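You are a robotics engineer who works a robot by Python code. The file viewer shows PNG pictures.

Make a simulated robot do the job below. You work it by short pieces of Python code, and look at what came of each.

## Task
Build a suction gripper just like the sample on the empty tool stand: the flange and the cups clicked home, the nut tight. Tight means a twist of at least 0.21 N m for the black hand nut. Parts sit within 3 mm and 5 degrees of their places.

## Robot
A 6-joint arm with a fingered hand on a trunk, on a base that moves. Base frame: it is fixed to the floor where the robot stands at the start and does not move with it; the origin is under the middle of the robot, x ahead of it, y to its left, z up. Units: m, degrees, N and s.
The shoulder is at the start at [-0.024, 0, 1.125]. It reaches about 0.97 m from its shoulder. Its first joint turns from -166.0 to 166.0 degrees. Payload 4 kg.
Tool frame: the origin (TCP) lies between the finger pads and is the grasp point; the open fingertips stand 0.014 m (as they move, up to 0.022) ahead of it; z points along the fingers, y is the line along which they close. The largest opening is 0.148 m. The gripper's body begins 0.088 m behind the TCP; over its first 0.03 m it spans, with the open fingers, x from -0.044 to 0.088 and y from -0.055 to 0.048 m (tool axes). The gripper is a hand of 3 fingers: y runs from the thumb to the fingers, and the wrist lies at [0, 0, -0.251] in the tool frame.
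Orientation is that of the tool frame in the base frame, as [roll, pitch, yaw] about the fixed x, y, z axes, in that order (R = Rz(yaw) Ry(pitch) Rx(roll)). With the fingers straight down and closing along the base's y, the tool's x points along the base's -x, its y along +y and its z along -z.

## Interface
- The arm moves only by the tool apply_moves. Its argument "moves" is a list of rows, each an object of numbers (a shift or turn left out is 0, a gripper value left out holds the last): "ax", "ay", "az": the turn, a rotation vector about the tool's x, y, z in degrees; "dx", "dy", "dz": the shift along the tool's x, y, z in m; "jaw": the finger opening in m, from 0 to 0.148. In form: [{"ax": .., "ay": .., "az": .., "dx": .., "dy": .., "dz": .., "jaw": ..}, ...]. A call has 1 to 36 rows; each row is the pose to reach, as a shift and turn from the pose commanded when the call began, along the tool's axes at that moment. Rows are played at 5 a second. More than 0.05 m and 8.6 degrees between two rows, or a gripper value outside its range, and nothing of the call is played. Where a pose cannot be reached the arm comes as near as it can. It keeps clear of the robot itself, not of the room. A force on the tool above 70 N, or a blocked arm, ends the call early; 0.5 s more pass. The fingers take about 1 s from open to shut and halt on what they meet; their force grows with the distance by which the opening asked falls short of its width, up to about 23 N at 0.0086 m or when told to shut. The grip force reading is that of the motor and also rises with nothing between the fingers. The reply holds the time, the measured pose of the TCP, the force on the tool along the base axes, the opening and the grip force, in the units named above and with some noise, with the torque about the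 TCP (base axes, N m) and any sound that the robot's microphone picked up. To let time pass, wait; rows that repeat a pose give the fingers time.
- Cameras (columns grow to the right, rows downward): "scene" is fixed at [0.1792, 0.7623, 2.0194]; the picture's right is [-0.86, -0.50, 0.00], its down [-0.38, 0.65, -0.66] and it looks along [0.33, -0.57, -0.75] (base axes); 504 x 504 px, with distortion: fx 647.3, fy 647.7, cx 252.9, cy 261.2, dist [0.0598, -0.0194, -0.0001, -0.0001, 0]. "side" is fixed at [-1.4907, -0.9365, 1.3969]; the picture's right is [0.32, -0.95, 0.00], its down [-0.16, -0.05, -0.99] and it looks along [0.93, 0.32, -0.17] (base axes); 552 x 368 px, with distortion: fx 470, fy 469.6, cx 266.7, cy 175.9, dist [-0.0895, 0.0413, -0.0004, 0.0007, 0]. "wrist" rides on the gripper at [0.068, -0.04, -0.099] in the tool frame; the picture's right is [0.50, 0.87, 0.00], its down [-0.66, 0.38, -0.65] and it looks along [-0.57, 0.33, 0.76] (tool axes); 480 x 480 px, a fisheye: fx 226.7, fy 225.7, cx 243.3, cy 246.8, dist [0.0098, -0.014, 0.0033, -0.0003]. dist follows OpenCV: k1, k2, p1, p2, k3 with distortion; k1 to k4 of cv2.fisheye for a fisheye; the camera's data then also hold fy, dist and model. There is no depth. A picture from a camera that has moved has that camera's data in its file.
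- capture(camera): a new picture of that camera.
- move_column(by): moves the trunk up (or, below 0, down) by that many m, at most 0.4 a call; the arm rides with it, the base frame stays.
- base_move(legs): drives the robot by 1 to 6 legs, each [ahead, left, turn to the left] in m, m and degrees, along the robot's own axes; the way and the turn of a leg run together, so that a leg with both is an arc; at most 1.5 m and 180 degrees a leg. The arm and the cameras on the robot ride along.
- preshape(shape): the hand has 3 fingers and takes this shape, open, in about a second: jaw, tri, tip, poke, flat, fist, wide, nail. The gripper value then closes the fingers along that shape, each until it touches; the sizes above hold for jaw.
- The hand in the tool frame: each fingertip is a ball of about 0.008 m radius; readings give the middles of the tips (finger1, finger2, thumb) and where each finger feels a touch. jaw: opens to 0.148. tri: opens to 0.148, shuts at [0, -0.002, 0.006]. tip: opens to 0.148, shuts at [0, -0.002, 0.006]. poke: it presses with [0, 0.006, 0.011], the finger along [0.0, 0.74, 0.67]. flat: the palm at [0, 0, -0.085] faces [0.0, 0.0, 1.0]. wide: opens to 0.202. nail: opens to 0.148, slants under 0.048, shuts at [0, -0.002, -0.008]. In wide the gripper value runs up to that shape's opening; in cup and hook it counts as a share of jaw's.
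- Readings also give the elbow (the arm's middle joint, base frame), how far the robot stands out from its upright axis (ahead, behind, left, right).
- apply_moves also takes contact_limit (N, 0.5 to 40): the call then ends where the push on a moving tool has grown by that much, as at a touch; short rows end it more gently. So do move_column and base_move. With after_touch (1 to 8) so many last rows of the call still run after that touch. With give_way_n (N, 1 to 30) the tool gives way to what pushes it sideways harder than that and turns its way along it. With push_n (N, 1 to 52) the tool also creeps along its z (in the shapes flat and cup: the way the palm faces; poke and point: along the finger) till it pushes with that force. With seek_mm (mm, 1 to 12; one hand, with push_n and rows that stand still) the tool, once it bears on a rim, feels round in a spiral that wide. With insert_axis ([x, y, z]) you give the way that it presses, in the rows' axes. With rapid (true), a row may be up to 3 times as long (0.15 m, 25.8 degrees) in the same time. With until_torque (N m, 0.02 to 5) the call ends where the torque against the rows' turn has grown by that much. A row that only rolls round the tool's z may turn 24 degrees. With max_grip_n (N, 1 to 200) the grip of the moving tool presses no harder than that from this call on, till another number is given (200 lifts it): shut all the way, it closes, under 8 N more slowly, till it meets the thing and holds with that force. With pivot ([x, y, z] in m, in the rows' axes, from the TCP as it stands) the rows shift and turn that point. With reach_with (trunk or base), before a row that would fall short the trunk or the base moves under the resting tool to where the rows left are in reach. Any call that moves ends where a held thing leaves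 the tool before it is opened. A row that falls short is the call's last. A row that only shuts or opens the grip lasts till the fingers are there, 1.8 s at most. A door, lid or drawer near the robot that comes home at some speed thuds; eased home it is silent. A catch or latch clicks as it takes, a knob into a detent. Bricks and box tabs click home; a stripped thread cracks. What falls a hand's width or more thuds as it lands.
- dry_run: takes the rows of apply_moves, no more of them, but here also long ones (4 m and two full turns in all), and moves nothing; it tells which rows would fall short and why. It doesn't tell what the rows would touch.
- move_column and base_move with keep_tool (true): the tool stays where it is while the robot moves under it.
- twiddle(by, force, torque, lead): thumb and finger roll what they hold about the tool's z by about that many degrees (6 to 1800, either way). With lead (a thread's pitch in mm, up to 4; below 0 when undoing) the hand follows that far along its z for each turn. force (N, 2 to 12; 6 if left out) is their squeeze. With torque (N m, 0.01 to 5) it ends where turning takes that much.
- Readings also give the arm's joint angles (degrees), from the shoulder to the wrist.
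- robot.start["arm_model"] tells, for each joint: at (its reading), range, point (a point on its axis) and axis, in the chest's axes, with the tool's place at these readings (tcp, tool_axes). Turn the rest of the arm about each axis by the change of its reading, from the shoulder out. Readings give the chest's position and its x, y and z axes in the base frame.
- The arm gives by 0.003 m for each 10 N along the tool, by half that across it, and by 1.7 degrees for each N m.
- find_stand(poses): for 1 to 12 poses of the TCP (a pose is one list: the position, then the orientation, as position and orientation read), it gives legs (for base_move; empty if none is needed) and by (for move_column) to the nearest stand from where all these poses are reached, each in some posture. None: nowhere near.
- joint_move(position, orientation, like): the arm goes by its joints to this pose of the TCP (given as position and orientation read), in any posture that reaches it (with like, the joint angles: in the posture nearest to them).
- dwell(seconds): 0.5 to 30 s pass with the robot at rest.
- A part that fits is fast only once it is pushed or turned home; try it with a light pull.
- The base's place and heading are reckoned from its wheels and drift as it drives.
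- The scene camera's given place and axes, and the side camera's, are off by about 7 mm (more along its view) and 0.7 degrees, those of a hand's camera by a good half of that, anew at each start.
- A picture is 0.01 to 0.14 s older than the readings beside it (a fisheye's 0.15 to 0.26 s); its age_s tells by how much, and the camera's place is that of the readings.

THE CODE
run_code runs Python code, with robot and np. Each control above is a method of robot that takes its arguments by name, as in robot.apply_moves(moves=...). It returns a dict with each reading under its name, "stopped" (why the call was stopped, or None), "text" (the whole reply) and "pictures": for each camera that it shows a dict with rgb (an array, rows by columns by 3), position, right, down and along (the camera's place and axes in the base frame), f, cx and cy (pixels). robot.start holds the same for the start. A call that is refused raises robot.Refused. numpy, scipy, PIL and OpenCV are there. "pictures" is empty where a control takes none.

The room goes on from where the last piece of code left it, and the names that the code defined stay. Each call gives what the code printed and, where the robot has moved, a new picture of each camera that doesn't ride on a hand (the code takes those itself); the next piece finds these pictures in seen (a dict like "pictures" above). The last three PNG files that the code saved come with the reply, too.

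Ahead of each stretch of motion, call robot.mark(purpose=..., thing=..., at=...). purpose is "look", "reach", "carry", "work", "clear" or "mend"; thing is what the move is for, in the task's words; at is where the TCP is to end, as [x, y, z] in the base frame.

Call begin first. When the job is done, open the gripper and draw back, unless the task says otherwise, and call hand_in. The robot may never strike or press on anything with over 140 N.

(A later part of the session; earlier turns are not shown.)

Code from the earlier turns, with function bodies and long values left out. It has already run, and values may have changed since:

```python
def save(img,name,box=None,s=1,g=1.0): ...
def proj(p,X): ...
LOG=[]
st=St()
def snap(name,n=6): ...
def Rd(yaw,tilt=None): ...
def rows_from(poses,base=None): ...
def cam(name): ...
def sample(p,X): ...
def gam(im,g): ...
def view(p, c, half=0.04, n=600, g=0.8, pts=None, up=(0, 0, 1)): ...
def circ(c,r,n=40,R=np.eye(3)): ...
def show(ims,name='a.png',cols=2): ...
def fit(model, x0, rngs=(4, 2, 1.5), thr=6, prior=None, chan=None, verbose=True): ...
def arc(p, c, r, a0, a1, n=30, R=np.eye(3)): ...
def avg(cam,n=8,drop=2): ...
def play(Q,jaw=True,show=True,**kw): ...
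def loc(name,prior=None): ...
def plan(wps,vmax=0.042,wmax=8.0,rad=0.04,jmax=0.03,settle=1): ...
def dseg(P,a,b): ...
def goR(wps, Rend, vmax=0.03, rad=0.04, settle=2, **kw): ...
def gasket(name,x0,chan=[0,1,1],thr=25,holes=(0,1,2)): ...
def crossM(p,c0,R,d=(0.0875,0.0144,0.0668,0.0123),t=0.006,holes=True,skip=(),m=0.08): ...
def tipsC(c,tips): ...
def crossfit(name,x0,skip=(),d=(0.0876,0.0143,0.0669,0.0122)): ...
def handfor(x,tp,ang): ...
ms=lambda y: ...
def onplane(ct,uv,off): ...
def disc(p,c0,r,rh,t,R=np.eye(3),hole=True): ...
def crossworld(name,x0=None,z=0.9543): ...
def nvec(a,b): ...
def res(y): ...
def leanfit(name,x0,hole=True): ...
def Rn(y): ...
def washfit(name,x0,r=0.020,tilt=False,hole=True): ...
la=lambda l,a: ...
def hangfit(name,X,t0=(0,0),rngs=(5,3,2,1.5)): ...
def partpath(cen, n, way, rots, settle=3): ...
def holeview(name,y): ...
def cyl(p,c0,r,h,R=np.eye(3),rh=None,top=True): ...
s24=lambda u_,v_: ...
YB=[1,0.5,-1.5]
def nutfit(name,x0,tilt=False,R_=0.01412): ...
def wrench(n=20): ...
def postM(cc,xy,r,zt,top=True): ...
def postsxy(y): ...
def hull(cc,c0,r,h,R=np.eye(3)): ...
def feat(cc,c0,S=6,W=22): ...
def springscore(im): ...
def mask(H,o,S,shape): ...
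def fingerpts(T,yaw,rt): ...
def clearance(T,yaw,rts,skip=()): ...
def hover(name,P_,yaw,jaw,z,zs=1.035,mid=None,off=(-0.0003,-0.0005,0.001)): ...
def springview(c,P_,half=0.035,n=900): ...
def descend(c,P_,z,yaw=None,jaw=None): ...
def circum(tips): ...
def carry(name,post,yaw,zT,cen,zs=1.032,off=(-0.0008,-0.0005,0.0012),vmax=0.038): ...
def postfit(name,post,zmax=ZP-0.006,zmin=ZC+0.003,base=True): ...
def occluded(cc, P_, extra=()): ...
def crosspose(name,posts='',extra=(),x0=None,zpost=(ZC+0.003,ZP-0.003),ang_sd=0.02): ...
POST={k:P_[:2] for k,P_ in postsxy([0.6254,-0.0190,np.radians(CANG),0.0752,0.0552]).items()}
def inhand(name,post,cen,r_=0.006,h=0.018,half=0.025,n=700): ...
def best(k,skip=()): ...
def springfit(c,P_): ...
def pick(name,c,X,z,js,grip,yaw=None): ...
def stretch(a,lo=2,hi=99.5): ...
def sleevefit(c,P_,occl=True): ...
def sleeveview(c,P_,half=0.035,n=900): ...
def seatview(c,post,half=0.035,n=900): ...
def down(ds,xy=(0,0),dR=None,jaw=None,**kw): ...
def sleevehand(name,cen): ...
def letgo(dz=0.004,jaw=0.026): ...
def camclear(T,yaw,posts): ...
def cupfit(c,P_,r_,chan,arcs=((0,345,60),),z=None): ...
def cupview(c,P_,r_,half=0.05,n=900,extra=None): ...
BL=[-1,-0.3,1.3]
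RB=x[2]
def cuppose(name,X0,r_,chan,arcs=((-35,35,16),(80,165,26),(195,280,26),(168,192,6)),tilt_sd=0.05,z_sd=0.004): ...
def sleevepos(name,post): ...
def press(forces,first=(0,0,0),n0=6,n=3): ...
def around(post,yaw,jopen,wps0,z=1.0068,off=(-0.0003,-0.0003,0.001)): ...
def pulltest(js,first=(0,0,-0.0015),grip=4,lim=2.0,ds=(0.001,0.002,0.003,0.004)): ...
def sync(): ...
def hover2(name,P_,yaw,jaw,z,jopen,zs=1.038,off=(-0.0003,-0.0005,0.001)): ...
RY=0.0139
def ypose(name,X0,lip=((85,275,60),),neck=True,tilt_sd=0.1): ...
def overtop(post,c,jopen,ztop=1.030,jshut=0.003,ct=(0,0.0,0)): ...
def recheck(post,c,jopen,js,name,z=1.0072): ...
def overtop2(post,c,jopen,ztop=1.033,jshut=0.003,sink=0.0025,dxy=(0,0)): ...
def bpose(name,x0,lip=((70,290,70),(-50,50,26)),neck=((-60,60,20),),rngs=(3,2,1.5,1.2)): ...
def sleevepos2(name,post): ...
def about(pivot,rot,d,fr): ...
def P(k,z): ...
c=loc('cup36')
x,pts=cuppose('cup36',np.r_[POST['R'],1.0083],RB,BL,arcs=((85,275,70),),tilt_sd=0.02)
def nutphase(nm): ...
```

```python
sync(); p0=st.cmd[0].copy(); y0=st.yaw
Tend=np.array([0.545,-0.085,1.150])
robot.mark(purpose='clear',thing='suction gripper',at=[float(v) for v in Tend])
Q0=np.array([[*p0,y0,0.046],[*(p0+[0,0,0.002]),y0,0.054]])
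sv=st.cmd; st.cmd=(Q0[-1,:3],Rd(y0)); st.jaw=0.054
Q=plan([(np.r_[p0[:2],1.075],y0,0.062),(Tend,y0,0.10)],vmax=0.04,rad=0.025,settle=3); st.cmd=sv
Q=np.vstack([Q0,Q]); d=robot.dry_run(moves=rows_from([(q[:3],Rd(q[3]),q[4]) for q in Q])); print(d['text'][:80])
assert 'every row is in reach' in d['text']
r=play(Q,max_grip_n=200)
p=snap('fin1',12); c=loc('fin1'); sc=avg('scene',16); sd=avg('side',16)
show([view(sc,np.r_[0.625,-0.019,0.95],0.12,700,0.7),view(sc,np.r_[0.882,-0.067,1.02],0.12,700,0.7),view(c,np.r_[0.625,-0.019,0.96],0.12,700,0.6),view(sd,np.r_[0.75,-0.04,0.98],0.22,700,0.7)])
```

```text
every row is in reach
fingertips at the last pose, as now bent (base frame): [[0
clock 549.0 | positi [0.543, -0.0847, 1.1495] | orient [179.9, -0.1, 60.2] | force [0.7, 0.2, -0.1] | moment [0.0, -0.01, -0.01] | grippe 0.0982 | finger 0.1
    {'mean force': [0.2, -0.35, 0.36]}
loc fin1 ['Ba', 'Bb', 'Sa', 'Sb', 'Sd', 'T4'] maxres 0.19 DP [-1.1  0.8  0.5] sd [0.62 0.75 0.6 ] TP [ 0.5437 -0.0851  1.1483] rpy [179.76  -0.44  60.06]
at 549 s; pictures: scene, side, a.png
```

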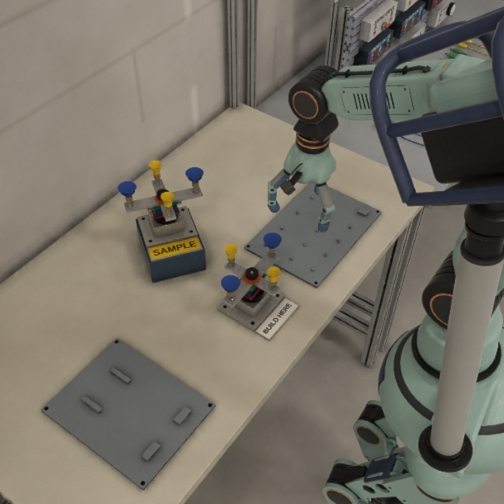

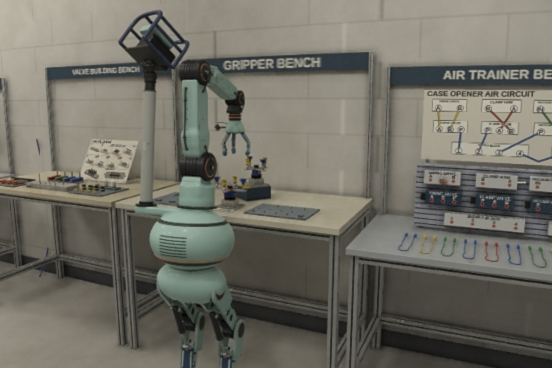

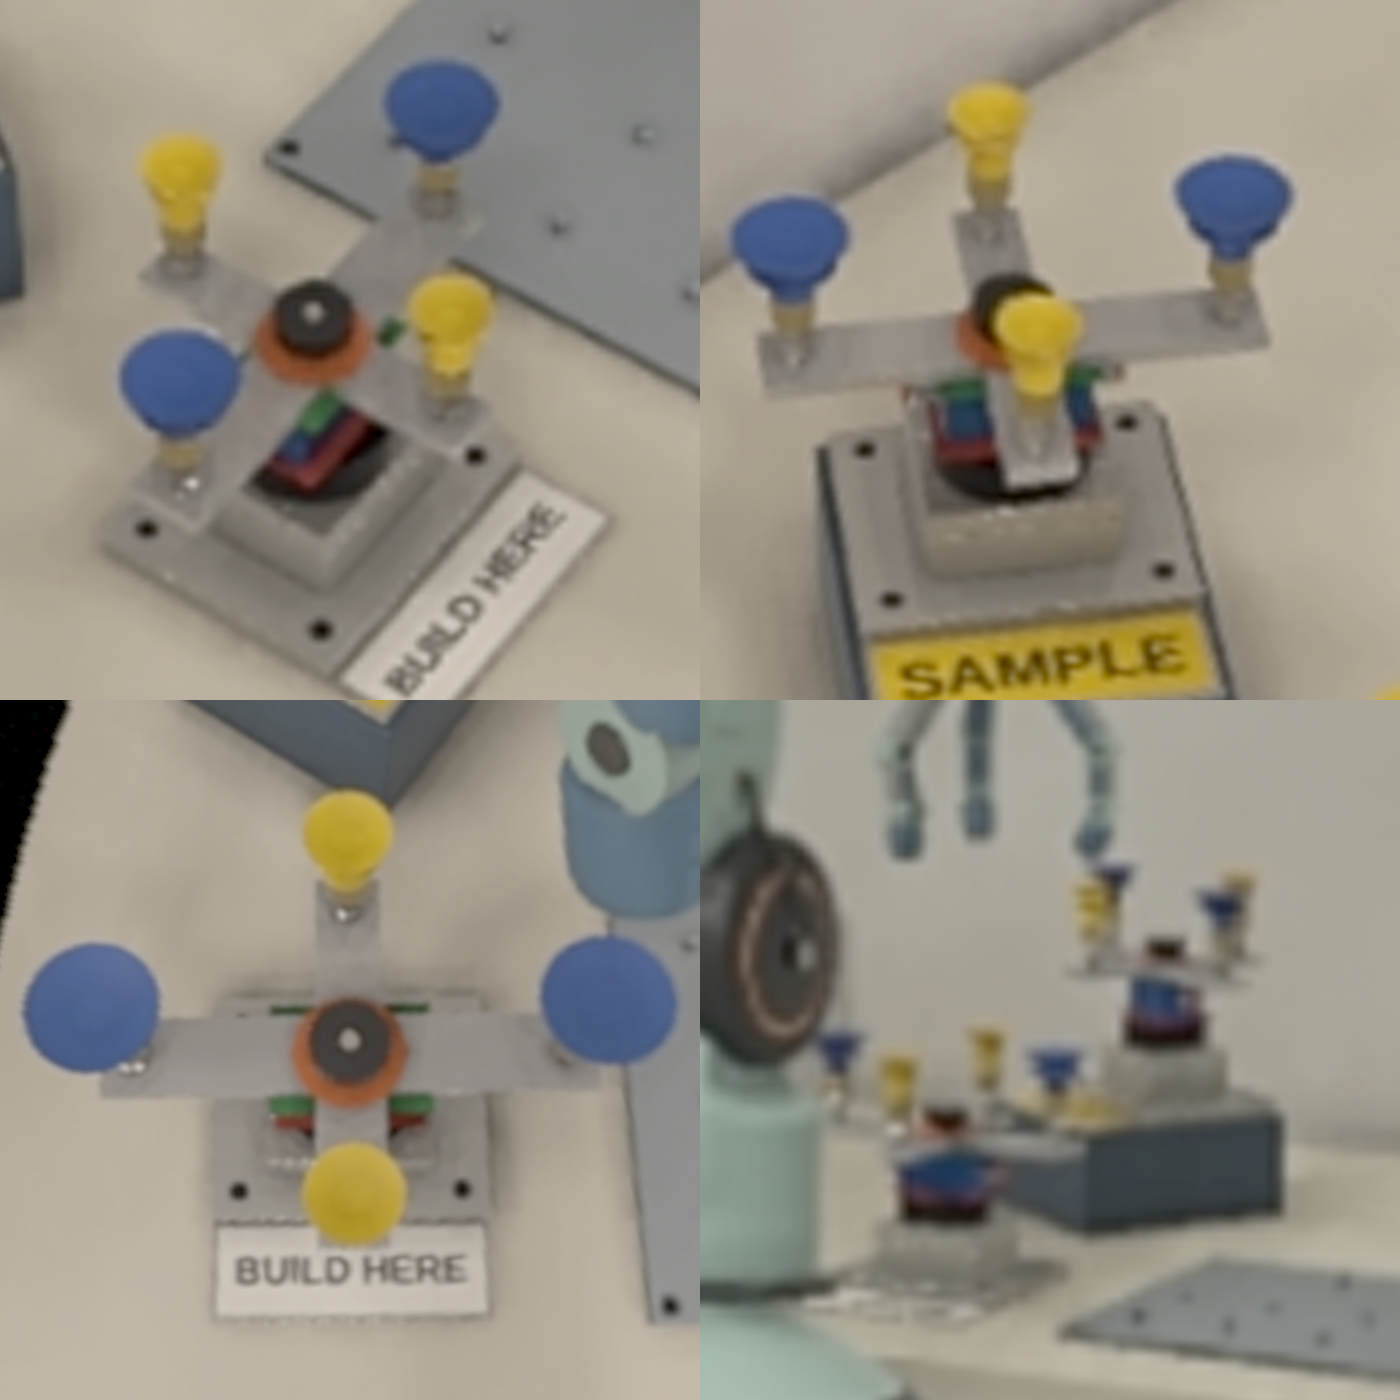

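```python
for nm in ('cup34','cup36'):
    for k in 'FN':
        cc=cam(nm); P_=np.r_[POST[k],1.0083]; uv=proj(cc,circ(P_,RY,12))
        if (np.hypot(*(uv-[243,247]).T)<232).all():
            print(nm,k,end=' '); cuppose(nm,P_,RY,YB,arcs=((70,290,60),),tilt_sd=0.03)
for k,r_,ch in (('L',RB,BL),('R',RB,BL),('F',RY,YB),('N',RY,YB)):
    print('fin1',k,end=' '); cuppose('fin1',np.r_[POST[k],1.0083],r_,ch,arcs=((45,315,70),),tilt_sd=0.05)
print([(l.get('clock'),l.get('heard')) for l in LOG if l.get('heard')])
print('max force',max(np.linalg.norm(l['force']) for l in LOG if 'force' in l))
```

```text
cup34 F fit n 63 med|r| 0.01 inl 1.0 [ 0.6807 -0.025   1.0078 -0.0202 -0.0442]
lip [ 0.6807 -0.025   1.0078] tilt [-1.16 -2.53] in tool [ 91.54 -20.83 -26.25] neck [ 0.6818 -0.0254  0.9838]
cup34 N fit n 63 med|r| 0.01 inl 1.0 [ 0.57   -0.014   1.0079 -0.0063 -0.0101]
lip [ 0.57   -0.014   1.0079] tilt [-0.36 -0.58] in tool [ 45.9   80.65 -25.45] neck [ 0.5703 -0.0141  0.9839]
cup36 F fit n 63 med|r| 0.09 inl 1.0 [ 0.6803 -0.0251  1.0088  0.0038 -0.0157]
lip [ 0.6803 -0.0251  1.0088] tilt [ 0.22 -0.9 ] in tool [ 90.91 -19.7    1.46] neck [ 0.6807 -0.025   0.9848]
cup36 N fit n 63 med|r| 0.1 inl 1.0 [ 0.5702 -0.0142  1.0084  0.0095  0.023 ]
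lip [ 0.5702 -0.0142  1.0084] tilt [0.54 1.32] in tool [45.54 81.2   0.91] neck [ 0.5697 -0.014   0.9844]
fin1 L fit n 73 med|r| 0.01 inl 1.0 [ 0.635   0.0568  1.0032 -0.0036 -0.0228]
lip [0.635  0.0568 1.0032] tilt [-0.21 -1.31] in tool [ 167.46   -7.62 -146.4 ] neck [0.6355 0.0567 0.9792]
fin1 R fit n 73 med|r| 0.1 inl 1.0 [ 0.6191 -0.0955  1.0035 -0.0203 -0.0324]
lip [ 0.6191 -0.0955  1.0035] tilt [-1.16 -1.85] in tool [  27.61  -69.9  -145.28] neck [ 0.6199 -0.0959  0.9795]
fin1 F fit n 73 med|r| 0.07 inl 1.0 [ 0.6828 -0.0251  1.0045 -0.0203 -0.0451]
lip [ 0.6828 -0.0251  1.0045] tilt [-1.16 -2.58] in tool [ 120.38  -89.9  -145.05] neck [ 0.6838 -0.0255  0.9806]
fin1 N fit n 73 med|r| 0.06 inl 1.0 [ 0.5708 -0.0138  1.008  -0.0007  0.0395]
lip [ 0.5708 -0.0138  1.008 ] tilt [-0.04  2.26] in tool [  74.3    12.77 -140.84] neck [ 0.5698 -0.0138  0.984 ]
[(20.3, 'snap'), (468.6, 'snap, pop'), (473.1, 'snap'), (494.0, 'snap'), (517.8, 'snap'), (542.3, 'snap')]
max force 15.717824276915684
at 549 s; pictures: none, as the robot has not moved
```

Request:
hand_in()

```text
Handed in.
```

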